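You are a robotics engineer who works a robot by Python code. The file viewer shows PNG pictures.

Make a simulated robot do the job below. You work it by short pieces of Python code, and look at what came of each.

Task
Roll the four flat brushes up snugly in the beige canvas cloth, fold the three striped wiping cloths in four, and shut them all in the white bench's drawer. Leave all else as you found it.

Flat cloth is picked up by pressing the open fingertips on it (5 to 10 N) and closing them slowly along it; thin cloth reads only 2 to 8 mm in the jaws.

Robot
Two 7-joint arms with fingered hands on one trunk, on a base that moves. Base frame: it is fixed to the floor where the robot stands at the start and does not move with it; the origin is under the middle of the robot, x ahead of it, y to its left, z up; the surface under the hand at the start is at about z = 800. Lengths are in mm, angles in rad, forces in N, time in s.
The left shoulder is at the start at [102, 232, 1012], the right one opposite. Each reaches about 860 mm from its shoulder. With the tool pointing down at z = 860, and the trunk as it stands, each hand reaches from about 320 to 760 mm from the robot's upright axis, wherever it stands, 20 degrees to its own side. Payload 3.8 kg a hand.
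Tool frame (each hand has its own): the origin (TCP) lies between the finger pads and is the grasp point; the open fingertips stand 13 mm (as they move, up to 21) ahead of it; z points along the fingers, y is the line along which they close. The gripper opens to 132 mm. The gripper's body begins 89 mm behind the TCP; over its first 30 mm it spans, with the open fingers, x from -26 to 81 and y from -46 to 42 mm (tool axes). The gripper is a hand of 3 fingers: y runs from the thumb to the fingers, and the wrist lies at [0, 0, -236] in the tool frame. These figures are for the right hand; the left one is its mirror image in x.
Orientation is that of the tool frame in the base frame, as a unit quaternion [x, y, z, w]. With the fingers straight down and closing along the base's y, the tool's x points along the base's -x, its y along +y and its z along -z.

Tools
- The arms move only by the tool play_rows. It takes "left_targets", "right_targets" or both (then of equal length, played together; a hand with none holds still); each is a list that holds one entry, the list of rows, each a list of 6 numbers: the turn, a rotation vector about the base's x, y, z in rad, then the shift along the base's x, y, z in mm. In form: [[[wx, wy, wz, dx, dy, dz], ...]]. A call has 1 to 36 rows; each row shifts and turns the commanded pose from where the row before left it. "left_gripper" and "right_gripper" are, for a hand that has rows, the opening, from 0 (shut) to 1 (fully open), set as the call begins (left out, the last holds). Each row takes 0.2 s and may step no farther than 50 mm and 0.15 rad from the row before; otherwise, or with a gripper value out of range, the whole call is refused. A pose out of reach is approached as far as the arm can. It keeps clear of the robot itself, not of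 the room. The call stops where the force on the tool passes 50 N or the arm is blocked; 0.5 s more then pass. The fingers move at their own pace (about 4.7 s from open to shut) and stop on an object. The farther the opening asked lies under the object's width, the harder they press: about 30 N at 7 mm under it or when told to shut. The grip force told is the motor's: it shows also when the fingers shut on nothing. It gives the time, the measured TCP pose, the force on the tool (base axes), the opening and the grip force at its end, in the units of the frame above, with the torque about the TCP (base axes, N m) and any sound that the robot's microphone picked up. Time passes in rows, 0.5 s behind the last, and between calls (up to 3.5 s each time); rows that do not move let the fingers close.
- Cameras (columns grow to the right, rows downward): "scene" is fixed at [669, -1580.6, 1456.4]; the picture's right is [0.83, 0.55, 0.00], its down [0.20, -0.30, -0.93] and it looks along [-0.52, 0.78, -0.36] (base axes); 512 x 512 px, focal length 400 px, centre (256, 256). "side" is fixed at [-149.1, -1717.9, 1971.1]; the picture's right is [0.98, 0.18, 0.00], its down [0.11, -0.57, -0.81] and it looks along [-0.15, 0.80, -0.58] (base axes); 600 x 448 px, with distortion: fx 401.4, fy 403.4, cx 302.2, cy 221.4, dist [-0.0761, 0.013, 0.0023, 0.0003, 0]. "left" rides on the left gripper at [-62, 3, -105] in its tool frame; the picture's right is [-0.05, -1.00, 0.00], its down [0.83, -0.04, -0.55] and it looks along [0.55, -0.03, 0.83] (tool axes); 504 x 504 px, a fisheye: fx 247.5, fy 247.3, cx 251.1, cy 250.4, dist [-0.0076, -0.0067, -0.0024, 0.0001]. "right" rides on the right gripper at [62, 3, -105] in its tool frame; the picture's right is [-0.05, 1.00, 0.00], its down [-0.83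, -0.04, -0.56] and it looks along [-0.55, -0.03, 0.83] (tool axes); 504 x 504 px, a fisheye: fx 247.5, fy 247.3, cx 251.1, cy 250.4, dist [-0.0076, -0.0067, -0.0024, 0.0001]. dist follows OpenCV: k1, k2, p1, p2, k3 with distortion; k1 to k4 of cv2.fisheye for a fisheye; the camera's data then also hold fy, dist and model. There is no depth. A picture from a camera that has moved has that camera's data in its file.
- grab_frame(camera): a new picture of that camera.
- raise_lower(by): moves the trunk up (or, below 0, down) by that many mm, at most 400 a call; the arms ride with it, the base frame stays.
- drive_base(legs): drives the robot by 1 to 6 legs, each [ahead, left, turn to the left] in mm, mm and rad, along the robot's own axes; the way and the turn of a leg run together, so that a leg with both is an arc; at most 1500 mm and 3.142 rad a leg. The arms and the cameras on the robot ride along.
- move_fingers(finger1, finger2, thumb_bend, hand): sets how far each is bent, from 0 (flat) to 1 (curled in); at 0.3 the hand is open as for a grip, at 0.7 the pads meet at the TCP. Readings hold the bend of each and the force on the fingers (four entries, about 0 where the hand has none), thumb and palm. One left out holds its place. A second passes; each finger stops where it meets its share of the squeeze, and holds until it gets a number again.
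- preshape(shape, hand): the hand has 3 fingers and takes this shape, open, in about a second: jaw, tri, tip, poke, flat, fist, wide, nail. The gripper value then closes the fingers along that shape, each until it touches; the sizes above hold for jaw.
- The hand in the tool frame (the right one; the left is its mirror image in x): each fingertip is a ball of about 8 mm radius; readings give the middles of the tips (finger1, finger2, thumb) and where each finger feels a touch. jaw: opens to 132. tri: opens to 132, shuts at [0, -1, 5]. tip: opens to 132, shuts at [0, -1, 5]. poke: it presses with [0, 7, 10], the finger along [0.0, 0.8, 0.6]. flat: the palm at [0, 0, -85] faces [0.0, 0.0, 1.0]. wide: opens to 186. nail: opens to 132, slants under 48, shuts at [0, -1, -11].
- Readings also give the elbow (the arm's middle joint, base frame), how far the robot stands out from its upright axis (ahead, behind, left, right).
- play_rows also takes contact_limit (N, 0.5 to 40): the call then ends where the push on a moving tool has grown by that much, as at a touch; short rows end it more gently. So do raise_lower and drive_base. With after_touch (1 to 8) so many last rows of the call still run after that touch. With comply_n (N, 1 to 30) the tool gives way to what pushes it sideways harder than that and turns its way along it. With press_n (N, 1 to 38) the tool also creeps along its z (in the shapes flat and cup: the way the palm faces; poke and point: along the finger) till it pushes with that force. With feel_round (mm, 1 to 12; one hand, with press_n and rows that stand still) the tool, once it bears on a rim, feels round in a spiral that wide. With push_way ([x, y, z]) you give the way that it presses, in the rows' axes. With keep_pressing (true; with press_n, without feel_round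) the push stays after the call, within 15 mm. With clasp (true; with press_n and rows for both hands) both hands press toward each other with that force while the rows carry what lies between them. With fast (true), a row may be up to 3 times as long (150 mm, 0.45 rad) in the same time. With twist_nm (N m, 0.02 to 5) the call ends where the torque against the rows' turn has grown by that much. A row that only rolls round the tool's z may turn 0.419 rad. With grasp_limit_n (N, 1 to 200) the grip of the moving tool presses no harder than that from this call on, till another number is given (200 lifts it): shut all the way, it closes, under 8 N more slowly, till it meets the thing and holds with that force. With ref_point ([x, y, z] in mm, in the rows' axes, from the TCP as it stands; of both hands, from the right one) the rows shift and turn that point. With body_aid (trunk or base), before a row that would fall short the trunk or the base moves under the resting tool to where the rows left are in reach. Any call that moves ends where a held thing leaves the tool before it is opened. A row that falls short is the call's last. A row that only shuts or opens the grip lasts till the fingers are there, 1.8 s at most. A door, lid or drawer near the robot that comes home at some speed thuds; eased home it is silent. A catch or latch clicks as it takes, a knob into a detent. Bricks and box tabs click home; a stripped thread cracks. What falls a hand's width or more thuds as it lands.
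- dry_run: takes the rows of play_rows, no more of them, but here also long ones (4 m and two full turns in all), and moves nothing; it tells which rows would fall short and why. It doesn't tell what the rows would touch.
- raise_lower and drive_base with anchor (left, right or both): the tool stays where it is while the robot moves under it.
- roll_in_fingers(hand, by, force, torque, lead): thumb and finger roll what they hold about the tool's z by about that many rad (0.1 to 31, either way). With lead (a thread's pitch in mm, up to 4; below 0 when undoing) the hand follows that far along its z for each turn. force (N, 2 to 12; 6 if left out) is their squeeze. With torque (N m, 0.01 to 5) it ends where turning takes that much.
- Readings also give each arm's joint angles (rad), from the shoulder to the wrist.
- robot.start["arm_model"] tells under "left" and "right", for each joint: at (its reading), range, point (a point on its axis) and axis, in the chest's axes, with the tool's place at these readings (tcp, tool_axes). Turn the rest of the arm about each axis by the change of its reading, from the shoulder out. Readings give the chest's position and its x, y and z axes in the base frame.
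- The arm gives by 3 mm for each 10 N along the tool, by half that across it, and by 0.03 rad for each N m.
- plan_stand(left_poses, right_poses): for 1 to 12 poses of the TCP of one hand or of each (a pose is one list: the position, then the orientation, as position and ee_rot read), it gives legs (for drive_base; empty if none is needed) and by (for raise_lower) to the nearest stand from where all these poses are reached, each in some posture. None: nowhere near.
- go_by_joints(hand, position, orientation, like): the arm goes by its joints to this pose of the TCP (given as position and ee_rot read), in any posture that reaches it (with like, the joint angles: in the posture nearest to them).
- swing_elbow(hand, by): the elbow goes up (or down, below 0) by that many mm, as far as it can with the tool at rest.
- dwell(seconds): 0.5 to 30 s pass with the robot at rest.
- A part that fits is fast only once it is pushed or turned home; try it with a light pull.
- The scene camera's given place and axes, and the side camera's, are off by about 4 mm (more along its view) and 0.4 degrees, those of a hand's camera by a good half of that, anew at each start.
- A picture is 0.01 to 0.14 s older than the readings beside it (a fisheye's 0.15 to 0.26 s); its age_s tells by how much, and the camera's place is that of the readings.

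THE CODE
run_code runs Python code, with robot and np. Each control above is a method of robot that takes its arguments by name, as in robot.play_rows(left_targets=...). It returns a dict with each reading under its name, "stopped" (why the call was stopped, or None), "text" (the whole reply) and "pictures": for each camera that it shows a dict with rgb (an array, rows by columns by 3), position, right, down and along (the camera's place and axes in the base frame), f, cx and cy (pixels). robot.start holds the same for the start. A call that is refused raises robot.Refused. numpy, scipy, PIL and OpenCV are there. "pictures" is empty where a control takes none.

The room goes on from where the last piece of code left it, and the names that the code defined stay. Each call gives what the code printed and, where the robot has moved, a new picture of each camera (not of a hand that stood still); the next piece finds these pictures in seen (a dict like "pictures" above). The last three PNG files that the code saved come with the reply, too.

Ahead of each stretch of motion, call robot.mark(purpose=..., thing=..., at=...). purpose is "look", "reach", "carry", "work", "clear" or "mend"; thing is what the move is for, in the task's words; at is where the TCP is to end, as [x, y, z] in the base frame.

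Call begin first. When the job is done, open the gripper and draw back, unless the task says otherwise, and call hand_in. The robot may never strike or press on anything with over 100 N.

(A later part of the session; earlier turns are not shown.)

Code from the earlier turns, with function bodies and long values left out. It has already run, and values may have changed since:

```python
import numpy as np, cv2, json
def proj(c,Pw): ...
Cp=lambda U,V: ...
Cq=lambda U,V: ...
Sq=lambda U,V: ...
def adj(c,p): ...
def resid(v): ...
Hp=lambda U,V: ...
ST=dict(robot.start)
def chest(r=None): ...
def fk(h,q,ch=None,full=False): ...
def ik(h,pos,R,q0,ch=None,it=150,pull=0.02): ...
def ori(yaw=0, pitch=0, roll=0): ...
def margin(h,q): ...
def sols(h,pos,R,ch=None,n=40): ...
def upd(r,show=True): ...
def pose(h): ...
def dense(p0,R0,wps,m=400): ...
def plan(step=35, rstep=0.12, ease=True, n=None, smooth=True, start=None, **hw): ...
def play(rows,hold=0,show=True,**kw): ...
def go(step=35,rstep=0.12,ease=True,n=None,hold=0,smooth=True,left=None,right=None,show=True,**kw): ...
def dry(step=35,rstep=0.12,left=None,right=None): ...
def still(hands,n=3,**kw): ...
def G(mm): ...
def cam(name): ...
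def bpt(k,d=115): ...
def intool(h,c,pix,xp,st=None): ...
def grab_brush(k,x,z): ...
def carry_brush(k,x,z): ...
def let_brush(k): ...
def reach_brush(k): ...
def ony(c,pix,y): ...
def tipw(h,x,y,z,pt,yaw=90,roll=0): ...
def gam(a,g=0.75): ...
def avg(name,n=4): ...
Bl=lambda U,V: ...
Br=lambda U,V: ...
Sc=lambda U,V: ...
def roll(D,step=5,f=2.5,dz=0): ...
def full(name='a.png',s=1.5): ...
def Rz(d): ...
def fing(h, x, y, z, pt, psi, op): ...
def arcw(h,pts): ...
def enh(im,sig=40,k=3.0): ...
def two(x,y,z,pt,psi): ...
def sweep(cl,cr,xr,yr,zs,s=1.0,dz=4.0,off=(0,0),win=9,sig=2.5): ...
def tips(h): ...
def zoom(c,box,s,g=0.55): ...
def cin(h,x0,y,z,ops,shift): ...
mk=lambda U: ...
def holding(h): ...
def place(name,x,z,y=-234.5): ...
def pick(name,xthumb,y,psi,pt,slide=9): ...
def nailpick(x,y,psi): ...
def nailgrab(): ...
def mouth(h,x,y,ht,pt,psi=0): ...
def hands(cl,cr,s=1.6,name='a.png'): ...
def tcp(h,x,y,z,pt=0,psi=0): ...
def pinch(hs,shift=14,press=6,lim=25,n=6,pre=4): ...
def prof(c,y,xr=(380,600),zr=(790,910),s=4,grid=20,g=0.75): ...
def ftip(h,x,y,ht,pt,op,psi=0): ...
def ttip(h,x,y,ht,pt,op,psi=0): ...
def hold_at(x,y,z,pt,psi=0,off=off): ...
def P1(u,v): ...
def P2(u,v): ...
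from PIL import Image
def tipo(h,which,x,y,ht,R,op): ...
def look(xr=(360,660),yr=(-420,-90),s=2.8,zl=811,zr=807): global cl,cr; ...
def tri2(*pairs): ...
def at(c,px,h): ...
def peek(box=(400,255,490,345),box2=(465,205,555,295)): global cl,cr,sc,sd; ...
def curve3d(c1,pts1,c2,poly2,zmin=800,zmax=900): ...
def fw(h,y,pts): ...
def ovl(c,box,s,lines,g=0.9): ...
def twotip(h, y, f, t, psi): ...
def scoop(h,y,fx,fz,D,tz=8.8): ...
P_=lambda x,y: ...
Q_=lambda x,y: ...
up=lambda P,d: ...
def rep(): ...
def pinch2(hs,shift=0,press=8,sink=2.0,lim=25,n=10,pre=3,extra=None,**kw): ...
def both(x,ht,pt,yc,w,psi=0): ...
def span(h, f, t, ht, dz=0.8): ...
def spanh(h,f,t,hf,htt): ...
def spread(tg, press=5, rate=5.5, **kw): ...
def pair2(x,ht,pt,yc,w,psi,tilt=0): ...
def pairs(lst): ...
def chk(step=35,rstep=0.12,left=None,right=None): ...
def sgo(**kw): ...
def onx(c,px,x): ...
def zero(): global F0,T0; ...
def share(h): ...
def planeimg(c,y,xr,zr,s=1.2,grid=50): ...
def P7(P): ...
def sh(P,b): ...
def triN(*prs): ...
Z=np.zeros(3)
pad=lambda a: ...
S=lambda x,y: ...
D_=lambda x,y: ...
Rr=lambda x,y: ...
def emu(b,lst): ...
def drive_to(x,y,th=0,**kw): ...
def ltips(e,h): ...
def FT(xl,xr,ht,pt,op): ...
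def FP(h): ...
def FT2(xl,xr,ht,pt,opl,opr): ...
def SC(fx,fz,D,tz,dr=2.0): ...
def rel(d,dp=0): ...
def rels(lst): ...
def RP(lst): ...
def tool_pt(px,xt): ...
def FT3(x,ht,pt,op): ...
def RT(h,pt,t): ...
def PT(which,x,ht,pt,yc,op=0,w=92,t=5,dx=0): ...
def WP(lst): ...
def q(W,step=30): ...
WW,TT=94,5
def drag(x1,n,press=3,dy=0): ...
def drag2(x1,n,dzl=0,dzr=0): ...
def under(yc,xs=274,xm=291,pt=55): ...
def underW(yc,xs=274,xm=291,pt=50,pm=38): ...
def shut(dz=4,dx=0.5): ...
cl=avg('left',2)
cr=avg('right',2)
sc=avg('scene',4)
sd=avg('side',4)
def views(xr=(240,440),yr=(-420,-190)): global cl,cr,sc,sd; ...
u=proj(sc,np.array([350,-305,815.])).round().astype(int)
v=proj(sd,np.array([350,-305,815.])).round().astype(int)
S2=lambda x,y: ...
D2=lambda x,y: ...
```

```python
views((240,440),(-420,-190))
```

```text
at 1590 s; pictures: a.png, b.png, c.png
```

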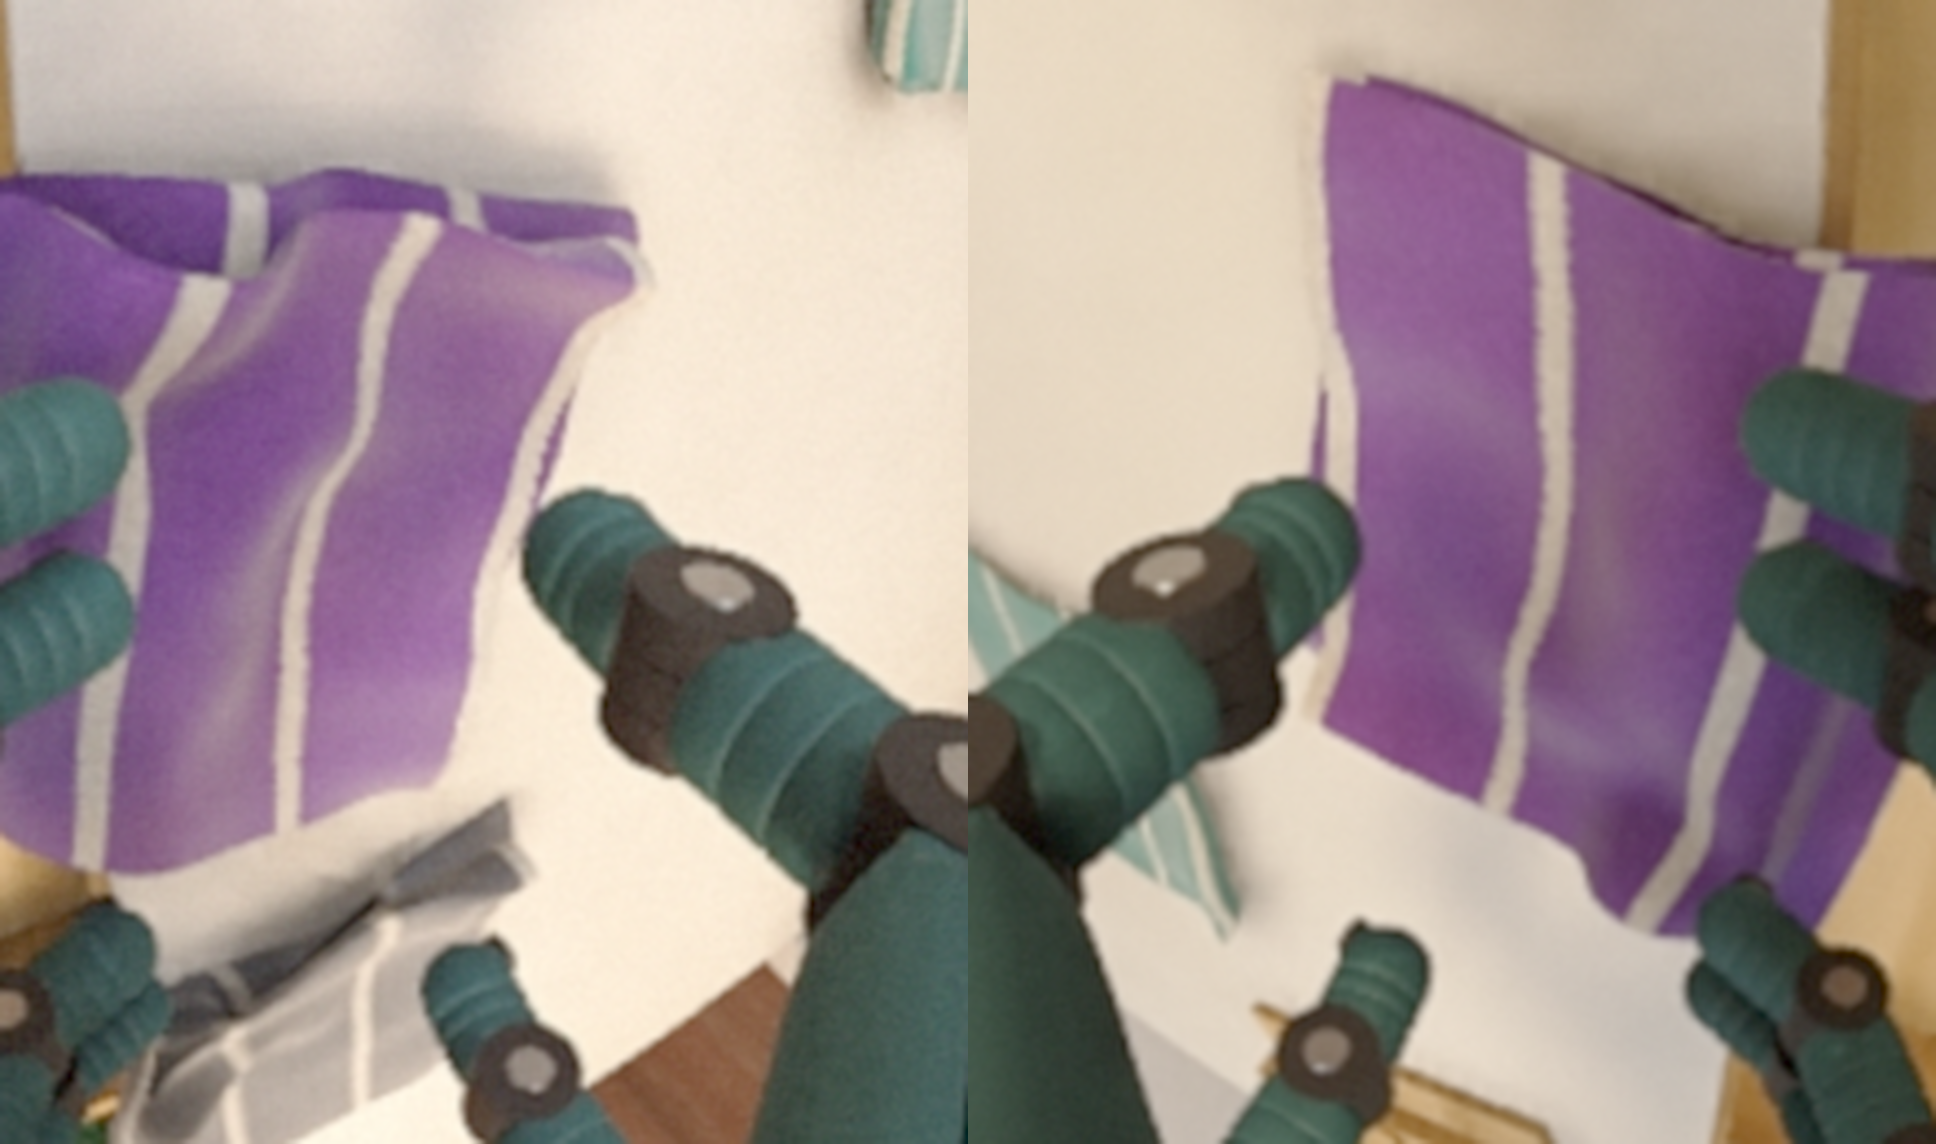

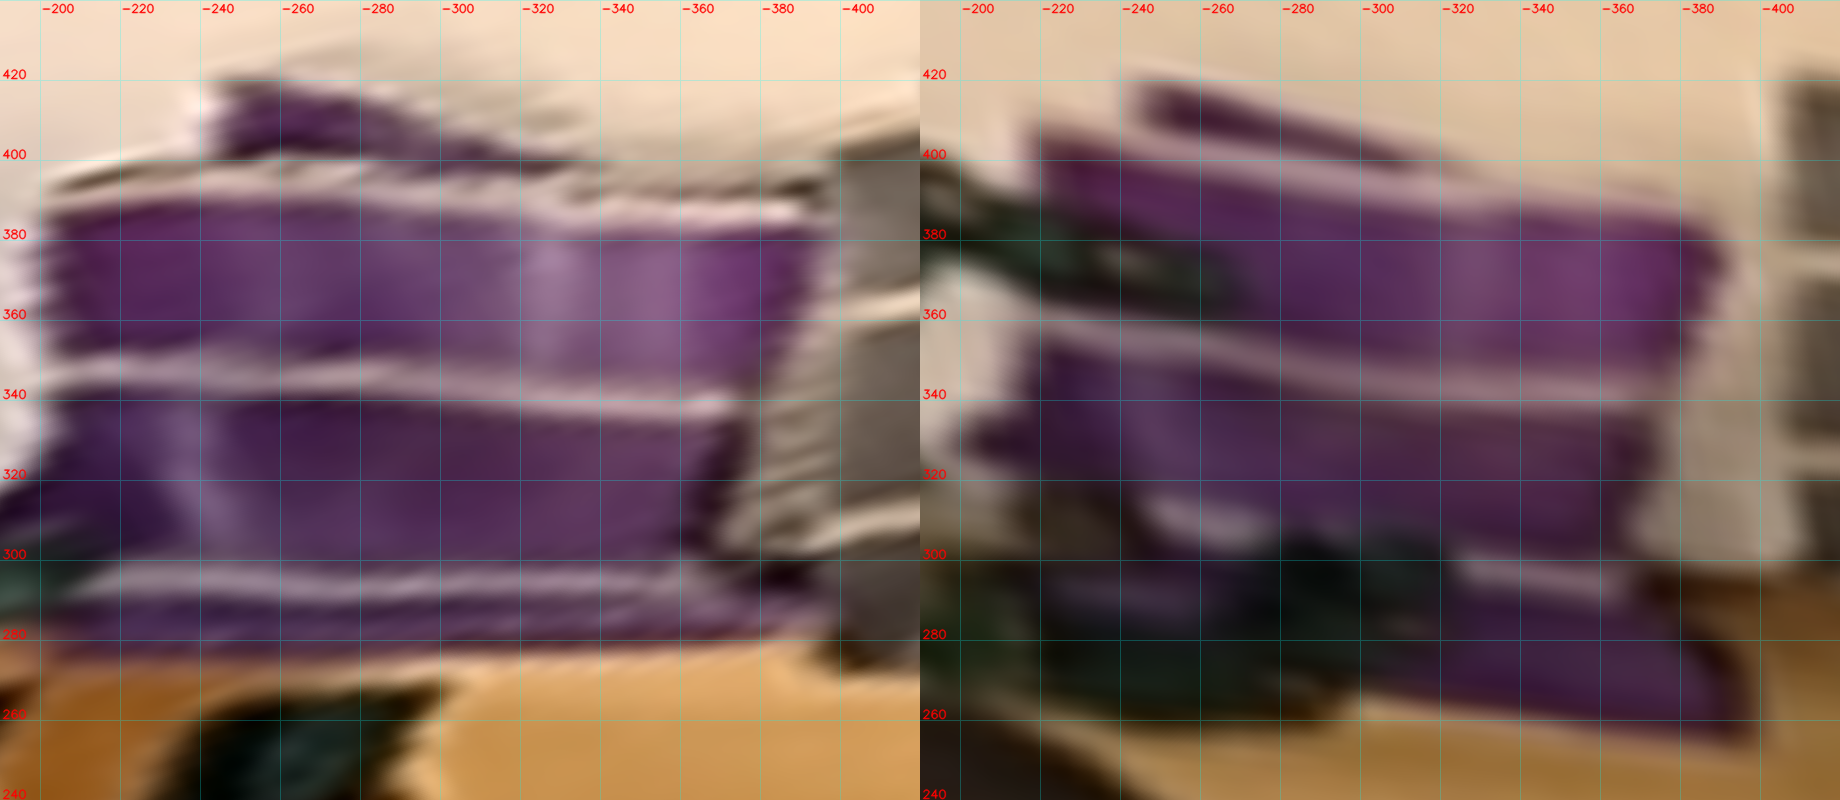

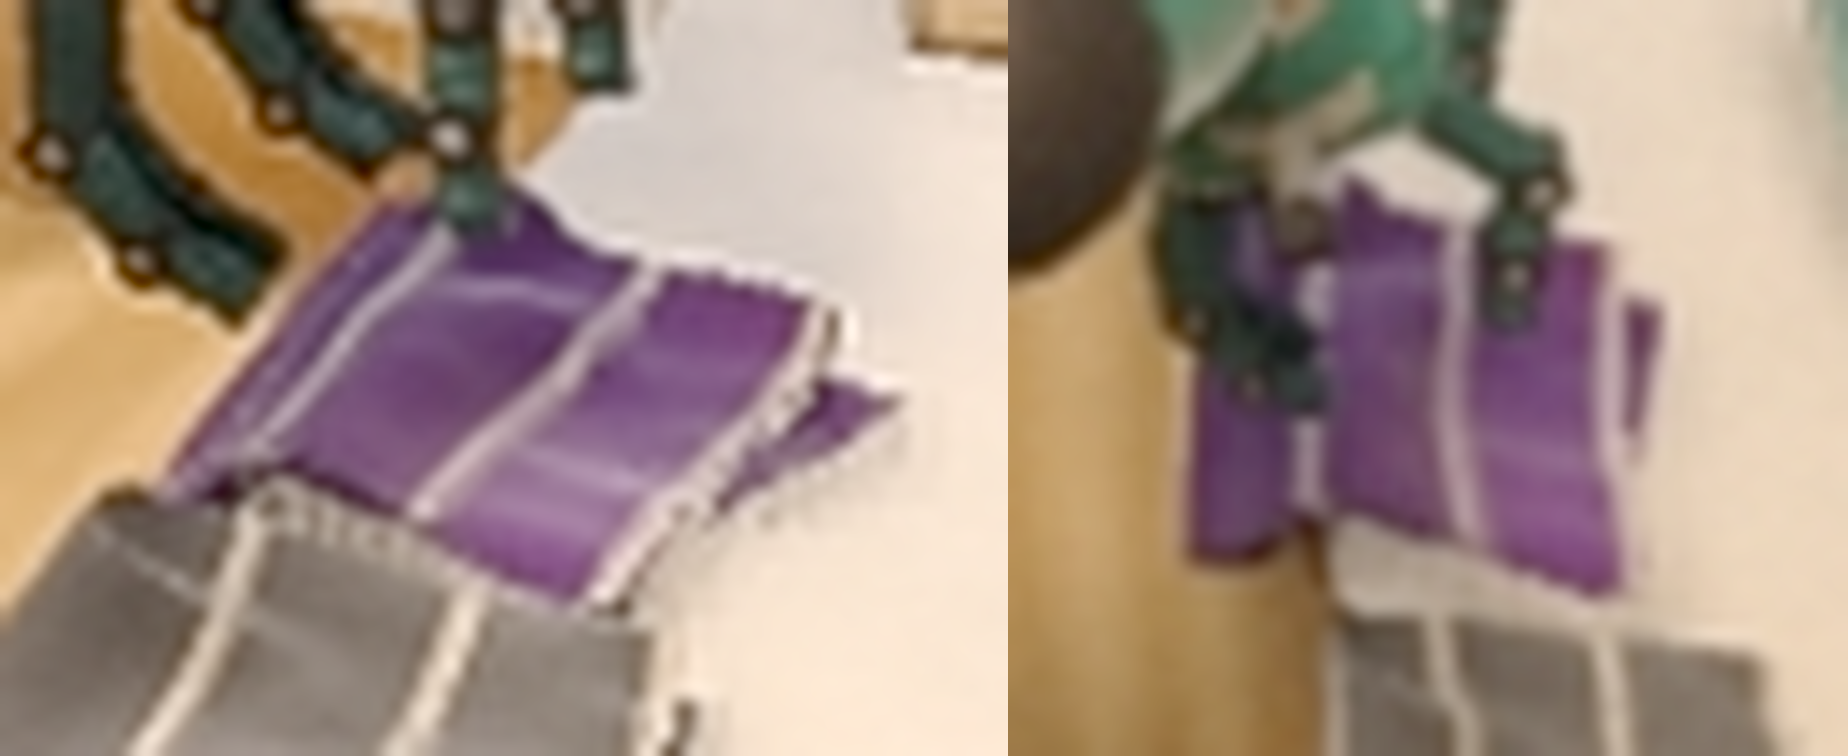

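```python
def PT2(x,htl,htr,pt,yc,op,dx=0):
    return {'left':tipo('left','f',x+dx,yc+WW/2,htl,RT('left',pt,TT),op),'right':tipo('right','f',x-dx,yc-WW/2,htr,RT('right',pt,TT),op)}
yc=-304
for pts in [(33,37,41,44,48,52),(33,37,40,42,46,50),(34,39,43,47,51,55)]:
    W=[PT2(262,42,40,pts[0],yc,70),PT2(248,18,14,pts[1],yc,80),PT2(246,-6,-16,pts[2],yc,80),PT2(255,-26,-39,pts[3],yc,80),PT2(274,-34,-48,pts[4],yc,80),PT2(290,-32,-46,pts[5],yc,80)]
    print(pts,q(W,20))
print(ST['right_joint_angles'] if 'right_joint_angles' in ST else [k for k in ST])
```

```text
(33, 37, 41, 44, 48, 52) (True, '')
(33, 37, 40, 42, 46, 50) (True, '')
(34, 39, 43, 47, 51, 55) (True, '')
['stopped', 'text', 'clock', 'left_position', 'left_ee_rot', 'left_force', 'left_wrist_torque', 'left_opening', 'left_grasp_force', 'left_shape', 'left_bend', 'left_finger forces', 'left_fingertips', 'left_joint angles', 'left_elbow', 'right_position', 'right_ee_rot', 'right_force', 'right_wrist_torque', 'right_opening', 'right_grasp_force', 'right_shape', 'right_bend', 'right_finger forces', 'right_fingertips', 'right_joint angles', 'right_elbow', 'trunk travel left (down, up)', 'robot x, y, heading', 'stands out', 'chest position', 'chest axes', 'pictures', 'arm_model', "left joints allow a turn about the tool's z of", 'left_mean force', 'left_touch', 'right_mean force', 'stopped in row 5 (left hand)', "right joints allow a turn about the tool's z of", 'right_touch', 'right_still pressing with', 'stopped in row 3 (left hand)', 'stopped in row 4 (right hand)', 'stopped in row 3 (right hand)', 'stopped in row 2 (right hand)', 'left_still pressing with', 'stopped in row 6 (left hand)', 'stopped in row 6 (right hand)', 'stopped in row 4 (left hand)', 'stopped in row 9 (right hand)', 'right hand out of reach, approached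 as far as the arm can', 'stopped in row 2 (left hand)']
at 1590 s; pictures: scene, side
```

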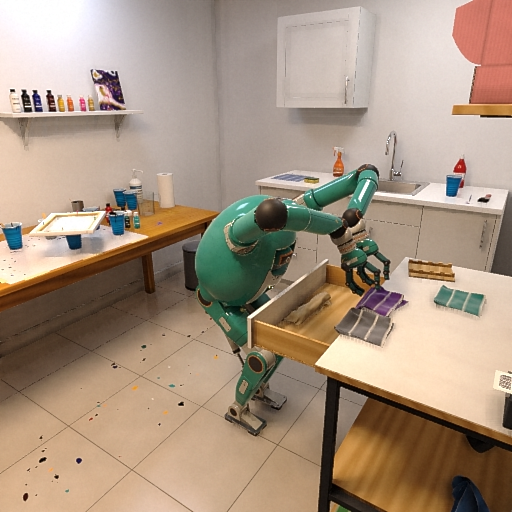

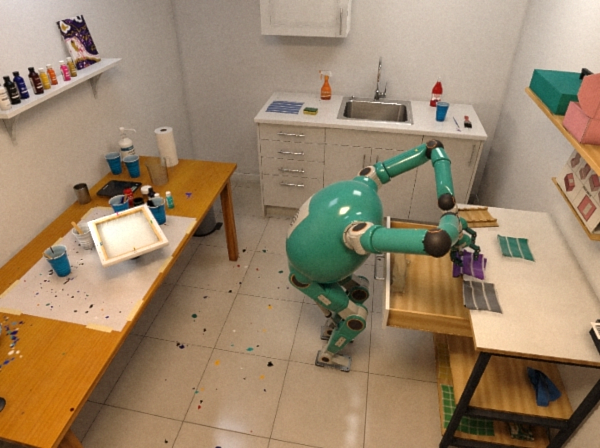

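```python
pts=(34,39,43,47,51,55)
W=[PT2(262,42,40,pts[0],yc,64),PT2(248,18,14,pts[1],yc,74),PT2(246,-6,-16,pts[2],yc,80),PT2(255,-26,-39,pts[3],yc,80),PT2(274,-34,-48,pts[4],yc,80),PT2(290,-32,-46,pts[5],yc,80)]
robot.mark(purpose='mend',thing='purple striped wiping cloth',at=W[-1]['right'][0].round().tolist())
sgo(**WP(W),step=20,left_gripper=G(80),right_gripper=G(80))
rep(); views()
```

```text
t=1591.6 stop=None
 l p=[310.3, -255.8, 817.5] F=[-0.2, 0.4, 0.5] open=79.1 g=0.0
 r p=[312.8, -350.8, 799.6] F=[0.0, -0.6, -0.4] open=79.1 g=0.2
left [[291.5, -244.7, -31.9], [288.2, -268.2, -30.3], [344.7, -255.5, 46.9]] [0.0, 0.0, 0.0, 0.0, 0.0, 0.0] [-0.2, 0.4, 0.5] 95.3
right [[290.3, -362.6, -46.2], [289.1, -338.0, -45.7], [344.0, -350.7, 34.9]] [0.1, 0.0, 0.1, 0.1, 0.0, 0.0] [0.0, -0.6, -0.4] 97.4
at 1592 s; pictures: scene, right, left, side, a.png, b.png, c.png
```

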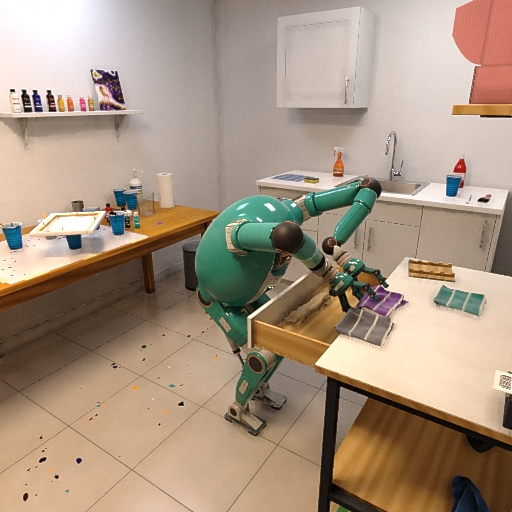

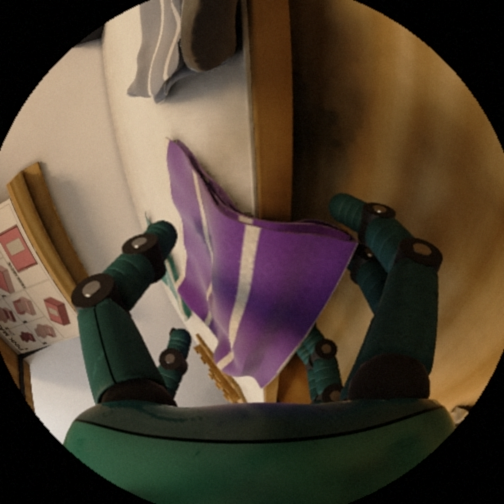

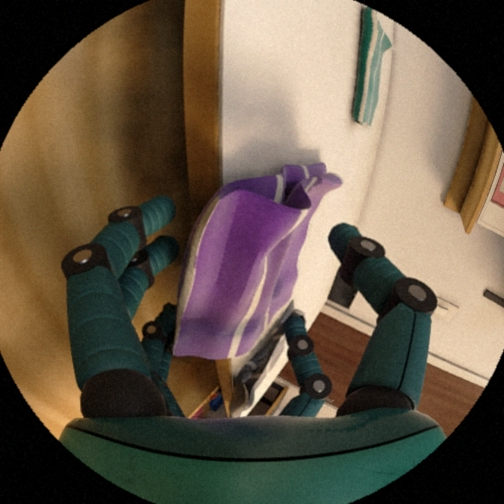

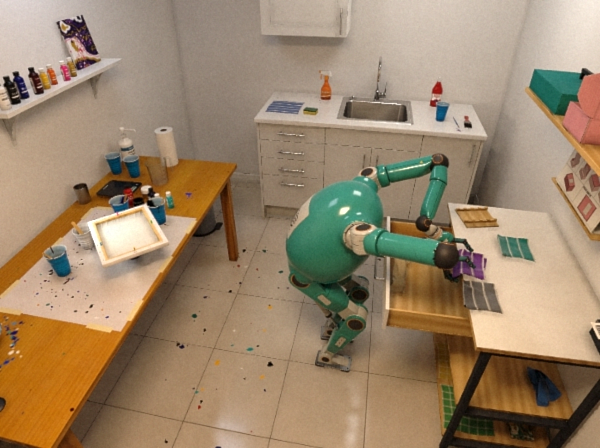

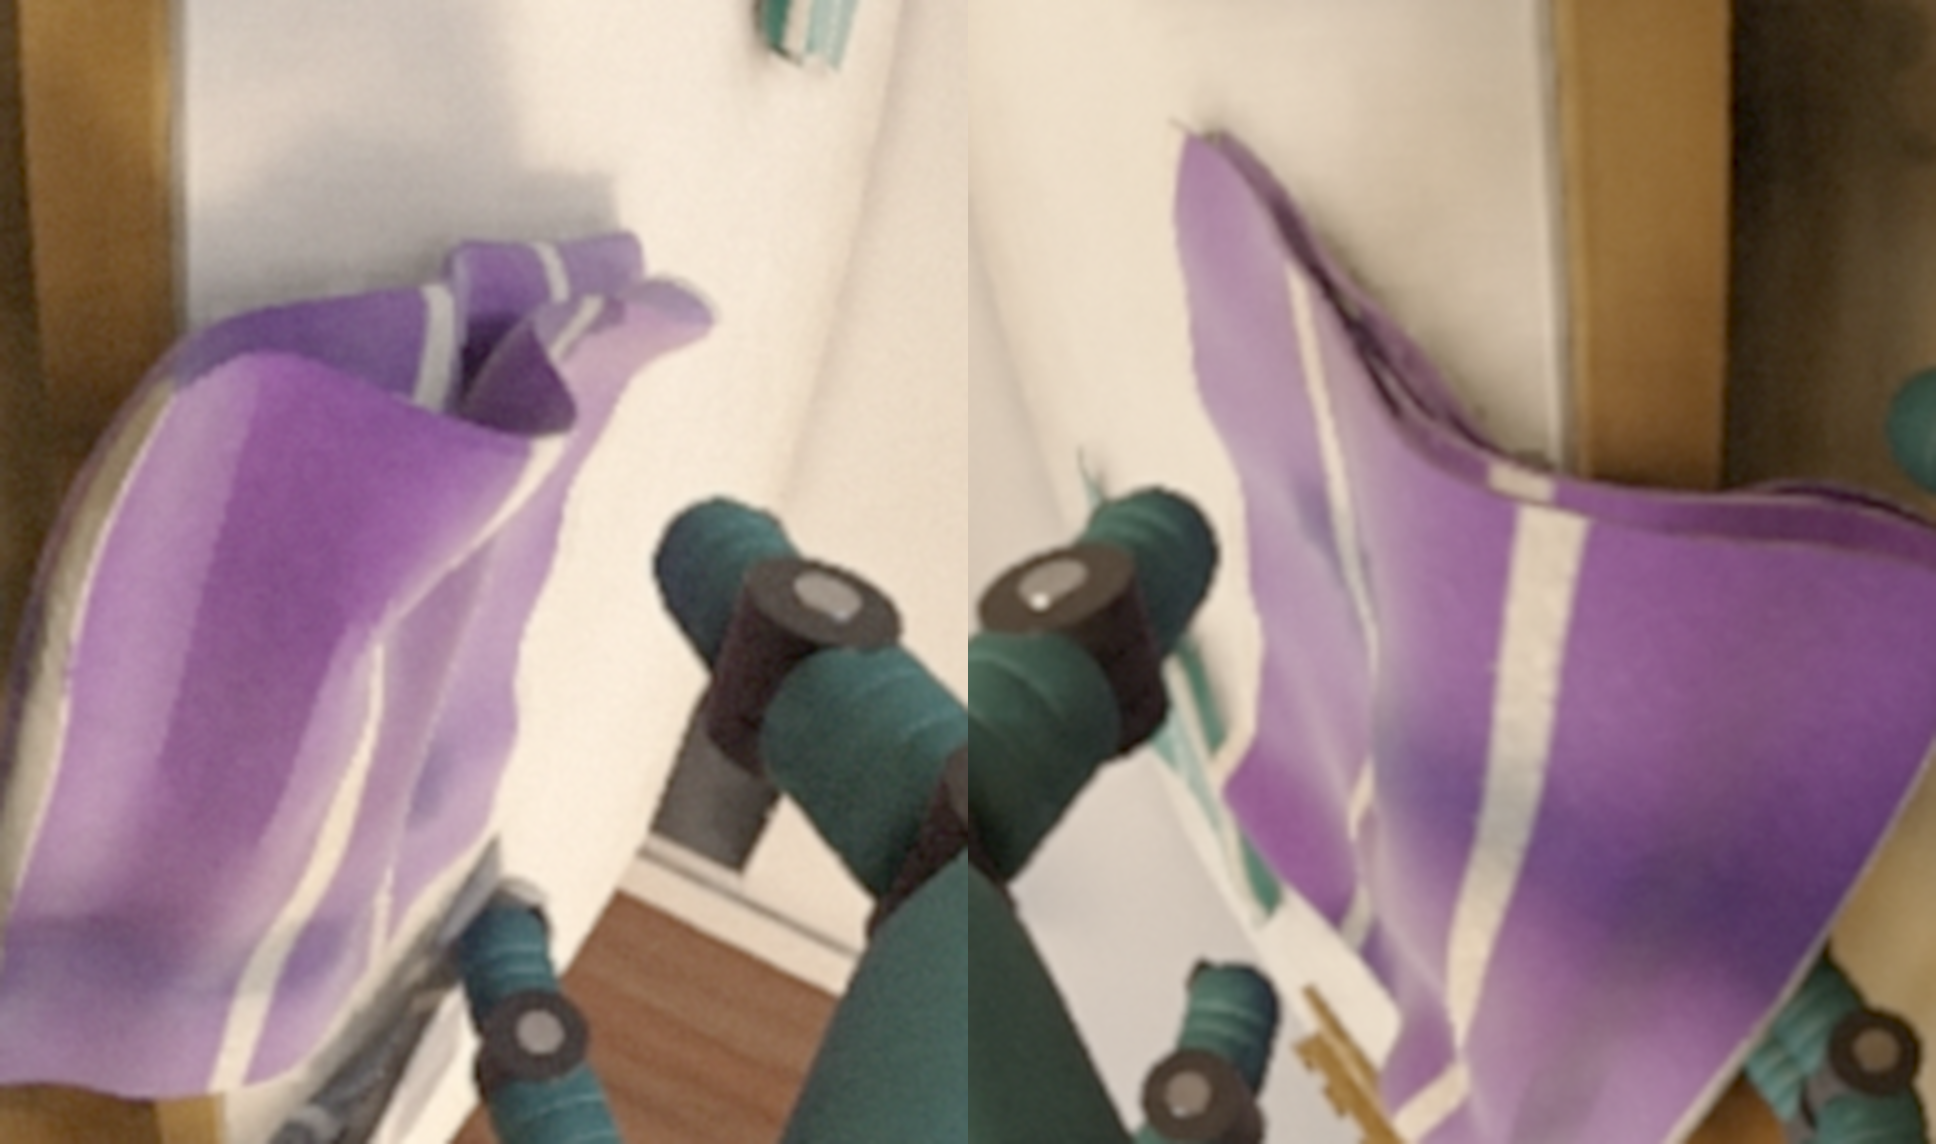

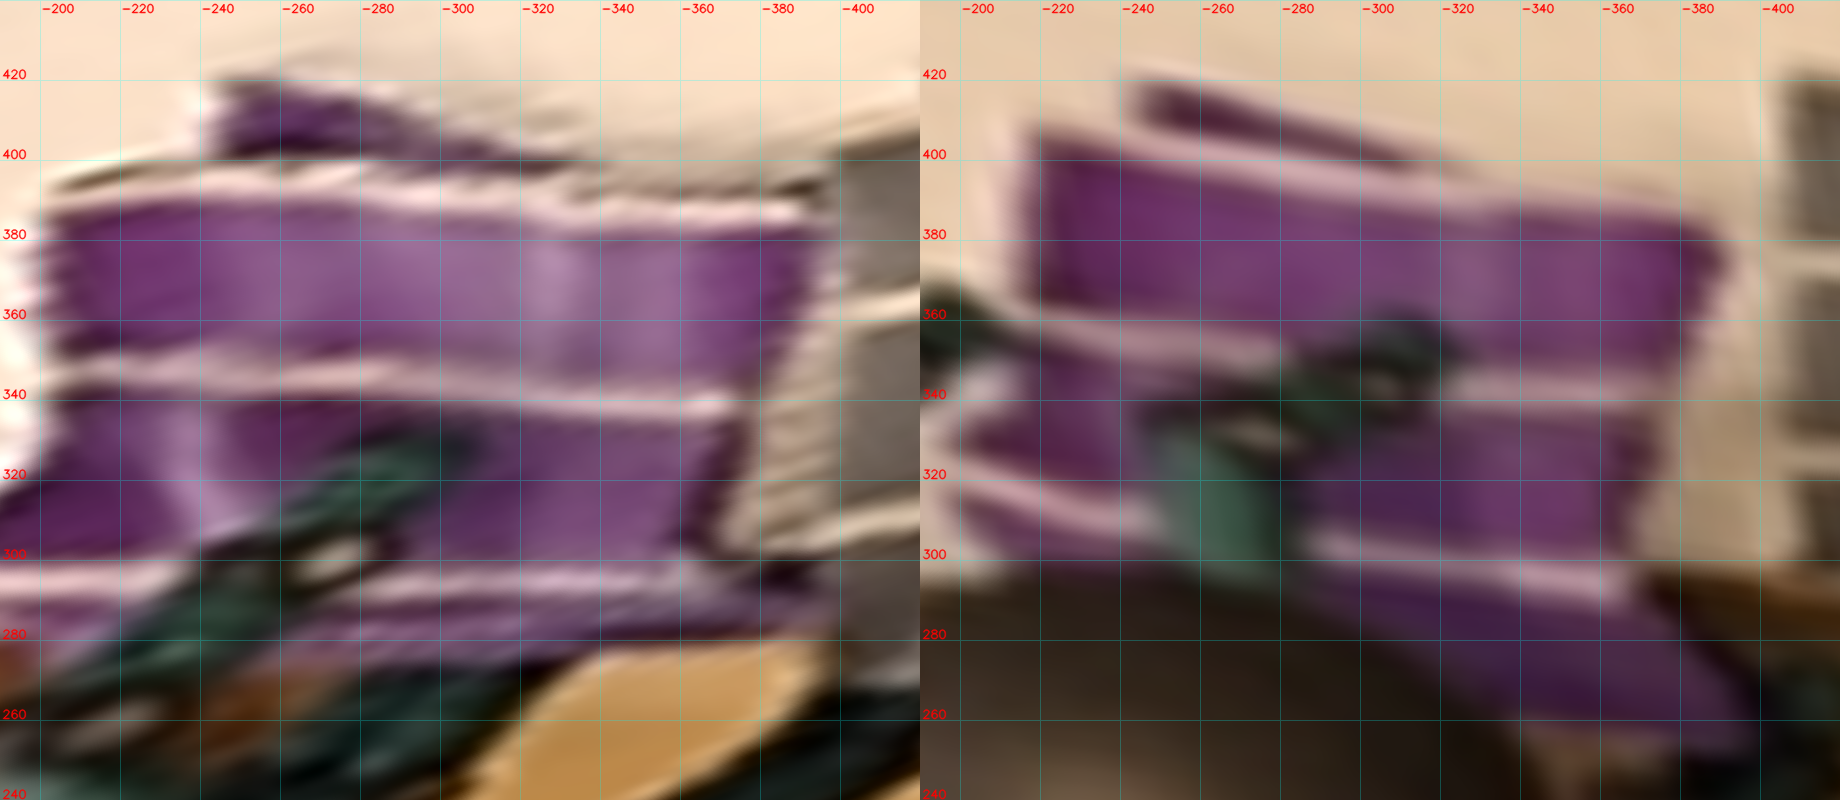

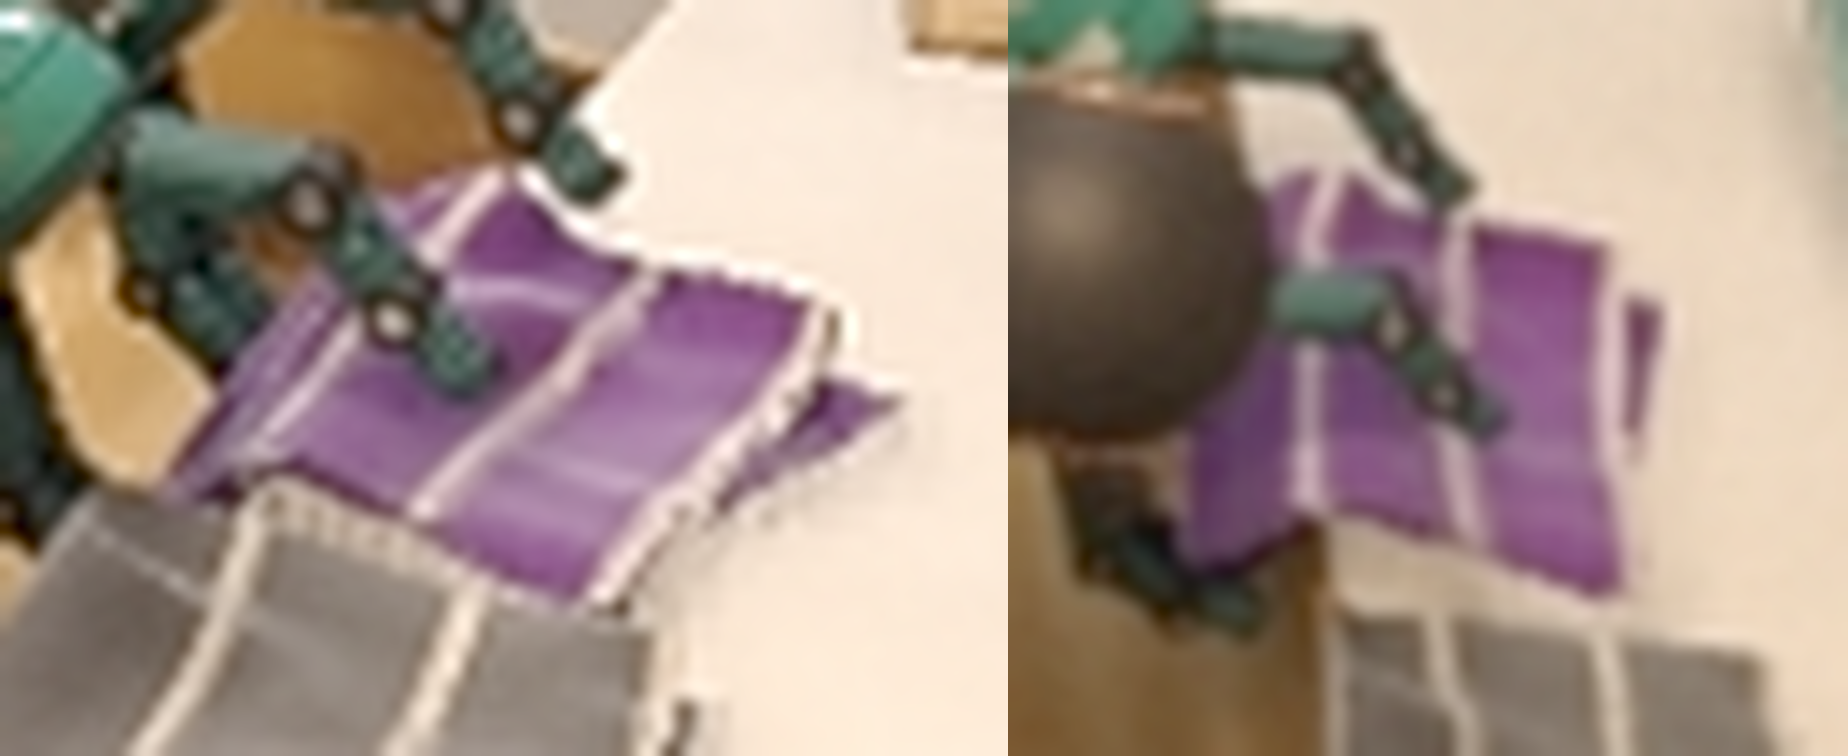

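```python
yc=-300
W=[PT2(290.5,-8,-11,55,yc,36)]
robot.mark(purpose='reach',thing='purple striped wiping cloth',at=W[-1]['right'][0].round().tolist())
sgo(**WP(W),n=7,ease=False,left_gripper=G(36),right_gripper=G(36))
rep(); cl=avg('left',2); cr=avg('right',2)
Image.fromarray(np.hstack([zoom(cl,(130,130,380,380),3.8,0.6),zoom(cr,(130,130,380,380),3.8,0.6)])).save('a.png')
```

```text
t=1593.5 stop=None
 l p=[298.4, -252.9, 822.2] F=[0.1, -0.2, 0.8] open=35.7 g=0.1
 r p=[301.2, -347.4, 816.5] F=[0.0, -0.8, -0.4] open=24.1 g=2.4
left [[291.4, -241.5, -9.0], [289.5, -264.6, -7.8], [320.5, -253.6, 35.9]] [0.0, 0.0, 0.0, 0.0, 0.0, 0.0] [0.1, -0.2, 0.8] 53.5
right [[296.2, -359.3, -3.8], [293.6, -335.0, -2.7], [311.6, -347.3, 26.2]] [0.0, 0.1, 0.0, 0.1, 0.0, 0.1] [0.0, -0.8, -0.4] 33.8
at 1594 s; pictures: scene, right, left, side, a.png
```

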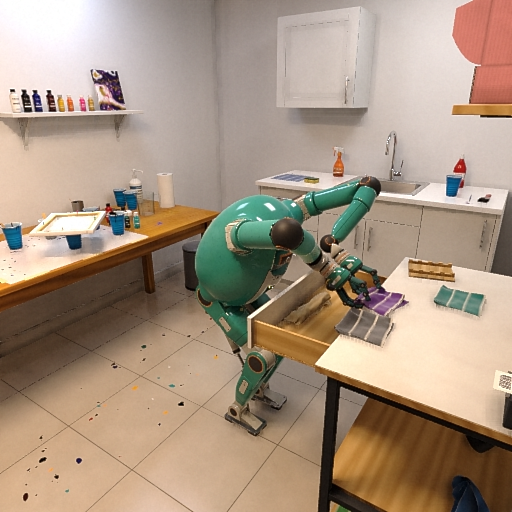

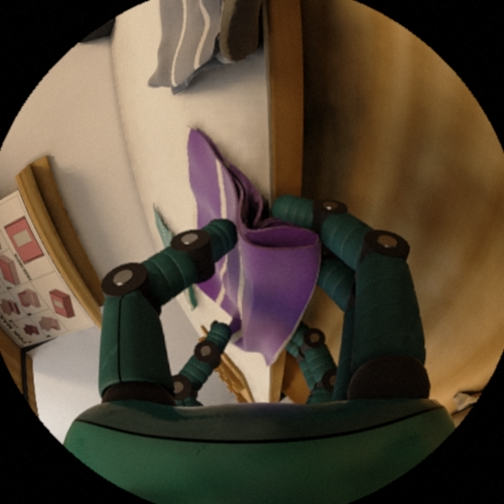

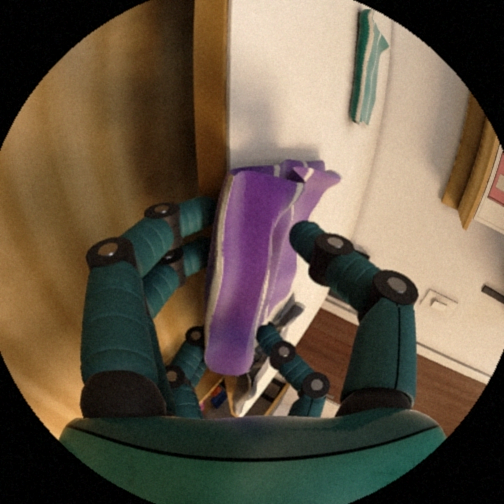

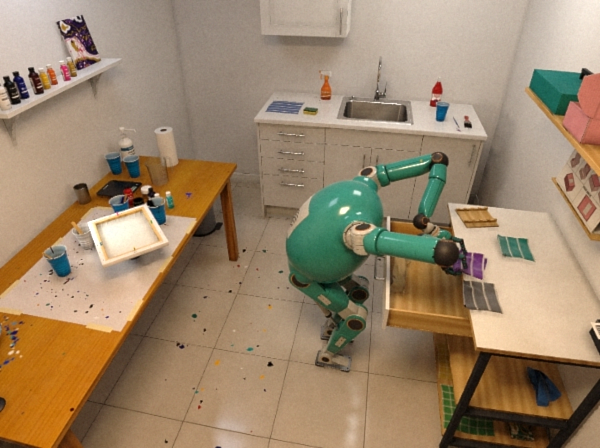

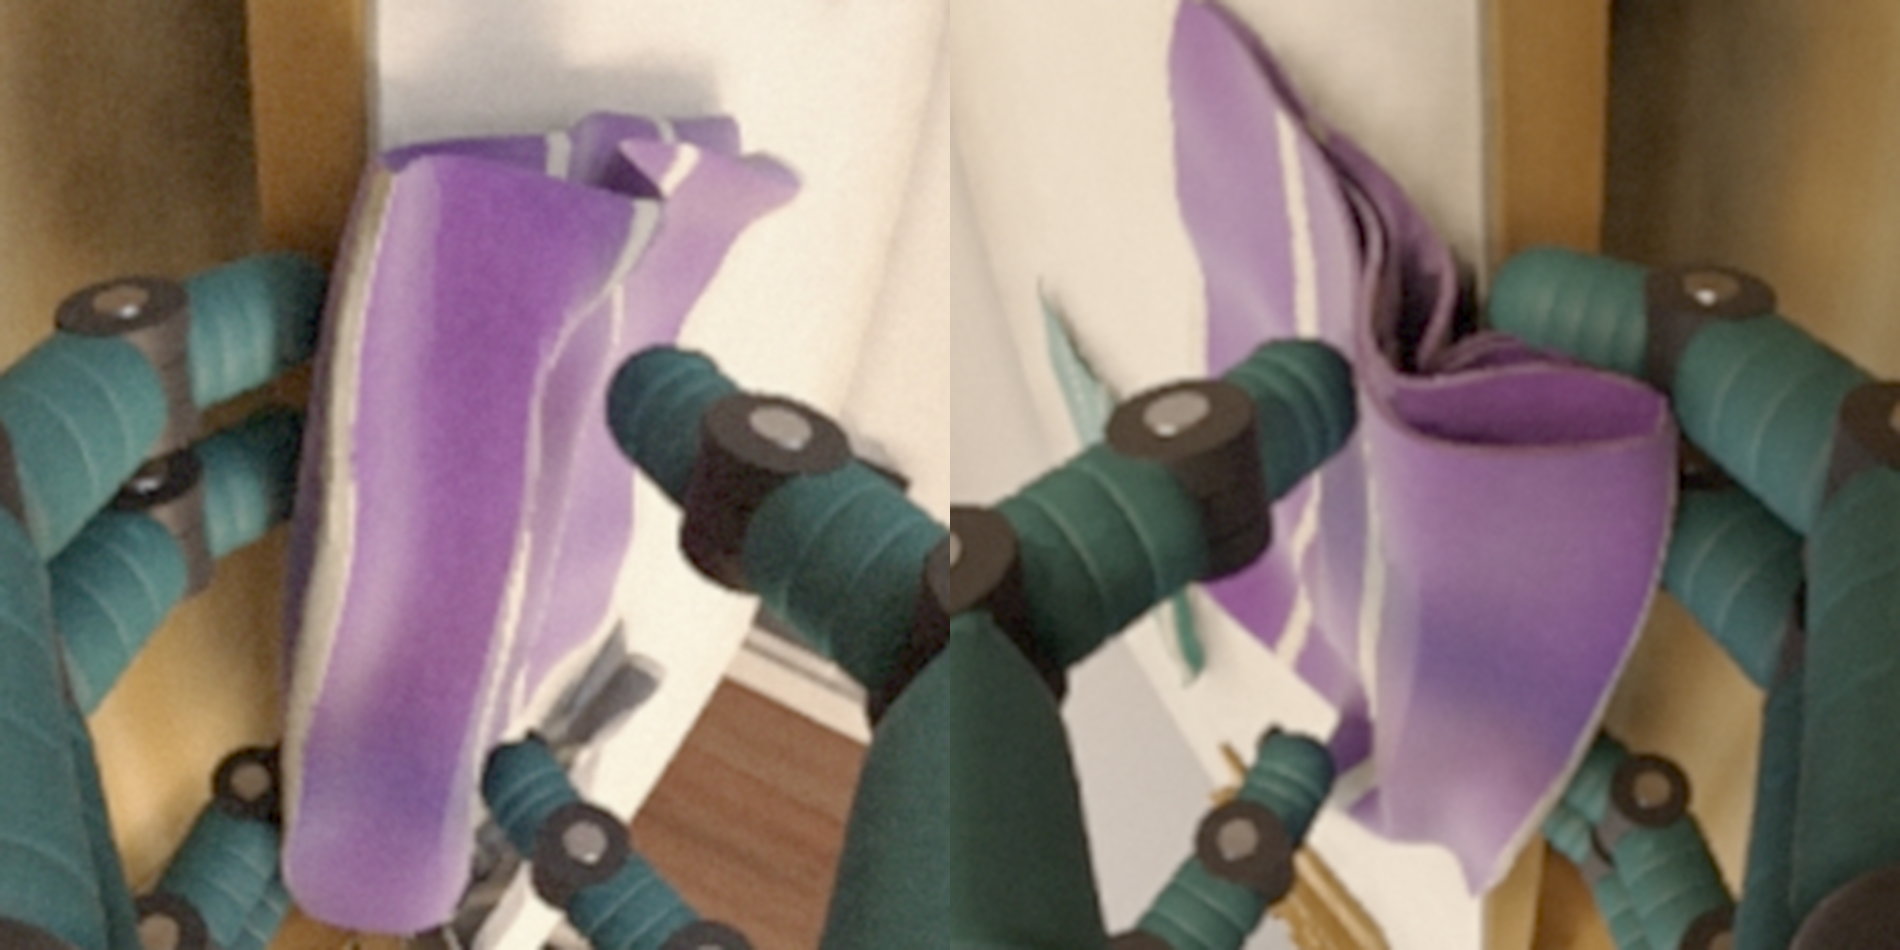

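```python
rl=np.zeros((10,6)); rl[:5,3]=-6/5; rl[:5,5]=-0.5/5
rr=np.zeros((10,6)); rr[:3,3]=-5/3; rr[:3,5]=3/3
play({'left':rl,'right':rr},left_gripper=0,right_gripper=0,grasp_limit_n=25); rep()
cl=avg('left',2); cr=avg('right',2)
Image.fromarray(np.hstack([zoom(cl,(130,130,380,380),3.8,0.6),zoom(cr,(130,130,380,380),3.8,0.6)])).save('a.png')
```

```text
t=1596.1 stop=None
 l p=[292.4, -252.9, 822.1] F=[0.2, -0.2, 1.0] open=0.0 g=9.8
 r p=[295.7, -347.8, 819.0] F=[0.0, -0.3, 0.1] open=8.8 g=25.2
left [[296.1, -241.2, 4.5], [295.3, -265.1, 5.8], [303.9, -252.4, 19.0]] [0.1, 0.1, 0.0, 0.0, 0.1, 0.1] [0.2, -0.2, 1.0] 16.1
right [[294.7, -359.1, 5.7], [292.6, -335.7, 6.9], [299.8, -347.9, 20.9]] [0.1, 0.0, 0.0, 0.0, 0.0, 0.0] [0.0, -0.3, 0.1] 15.5
at 1596 s; pictures: scene, right, left, side, a.png
```

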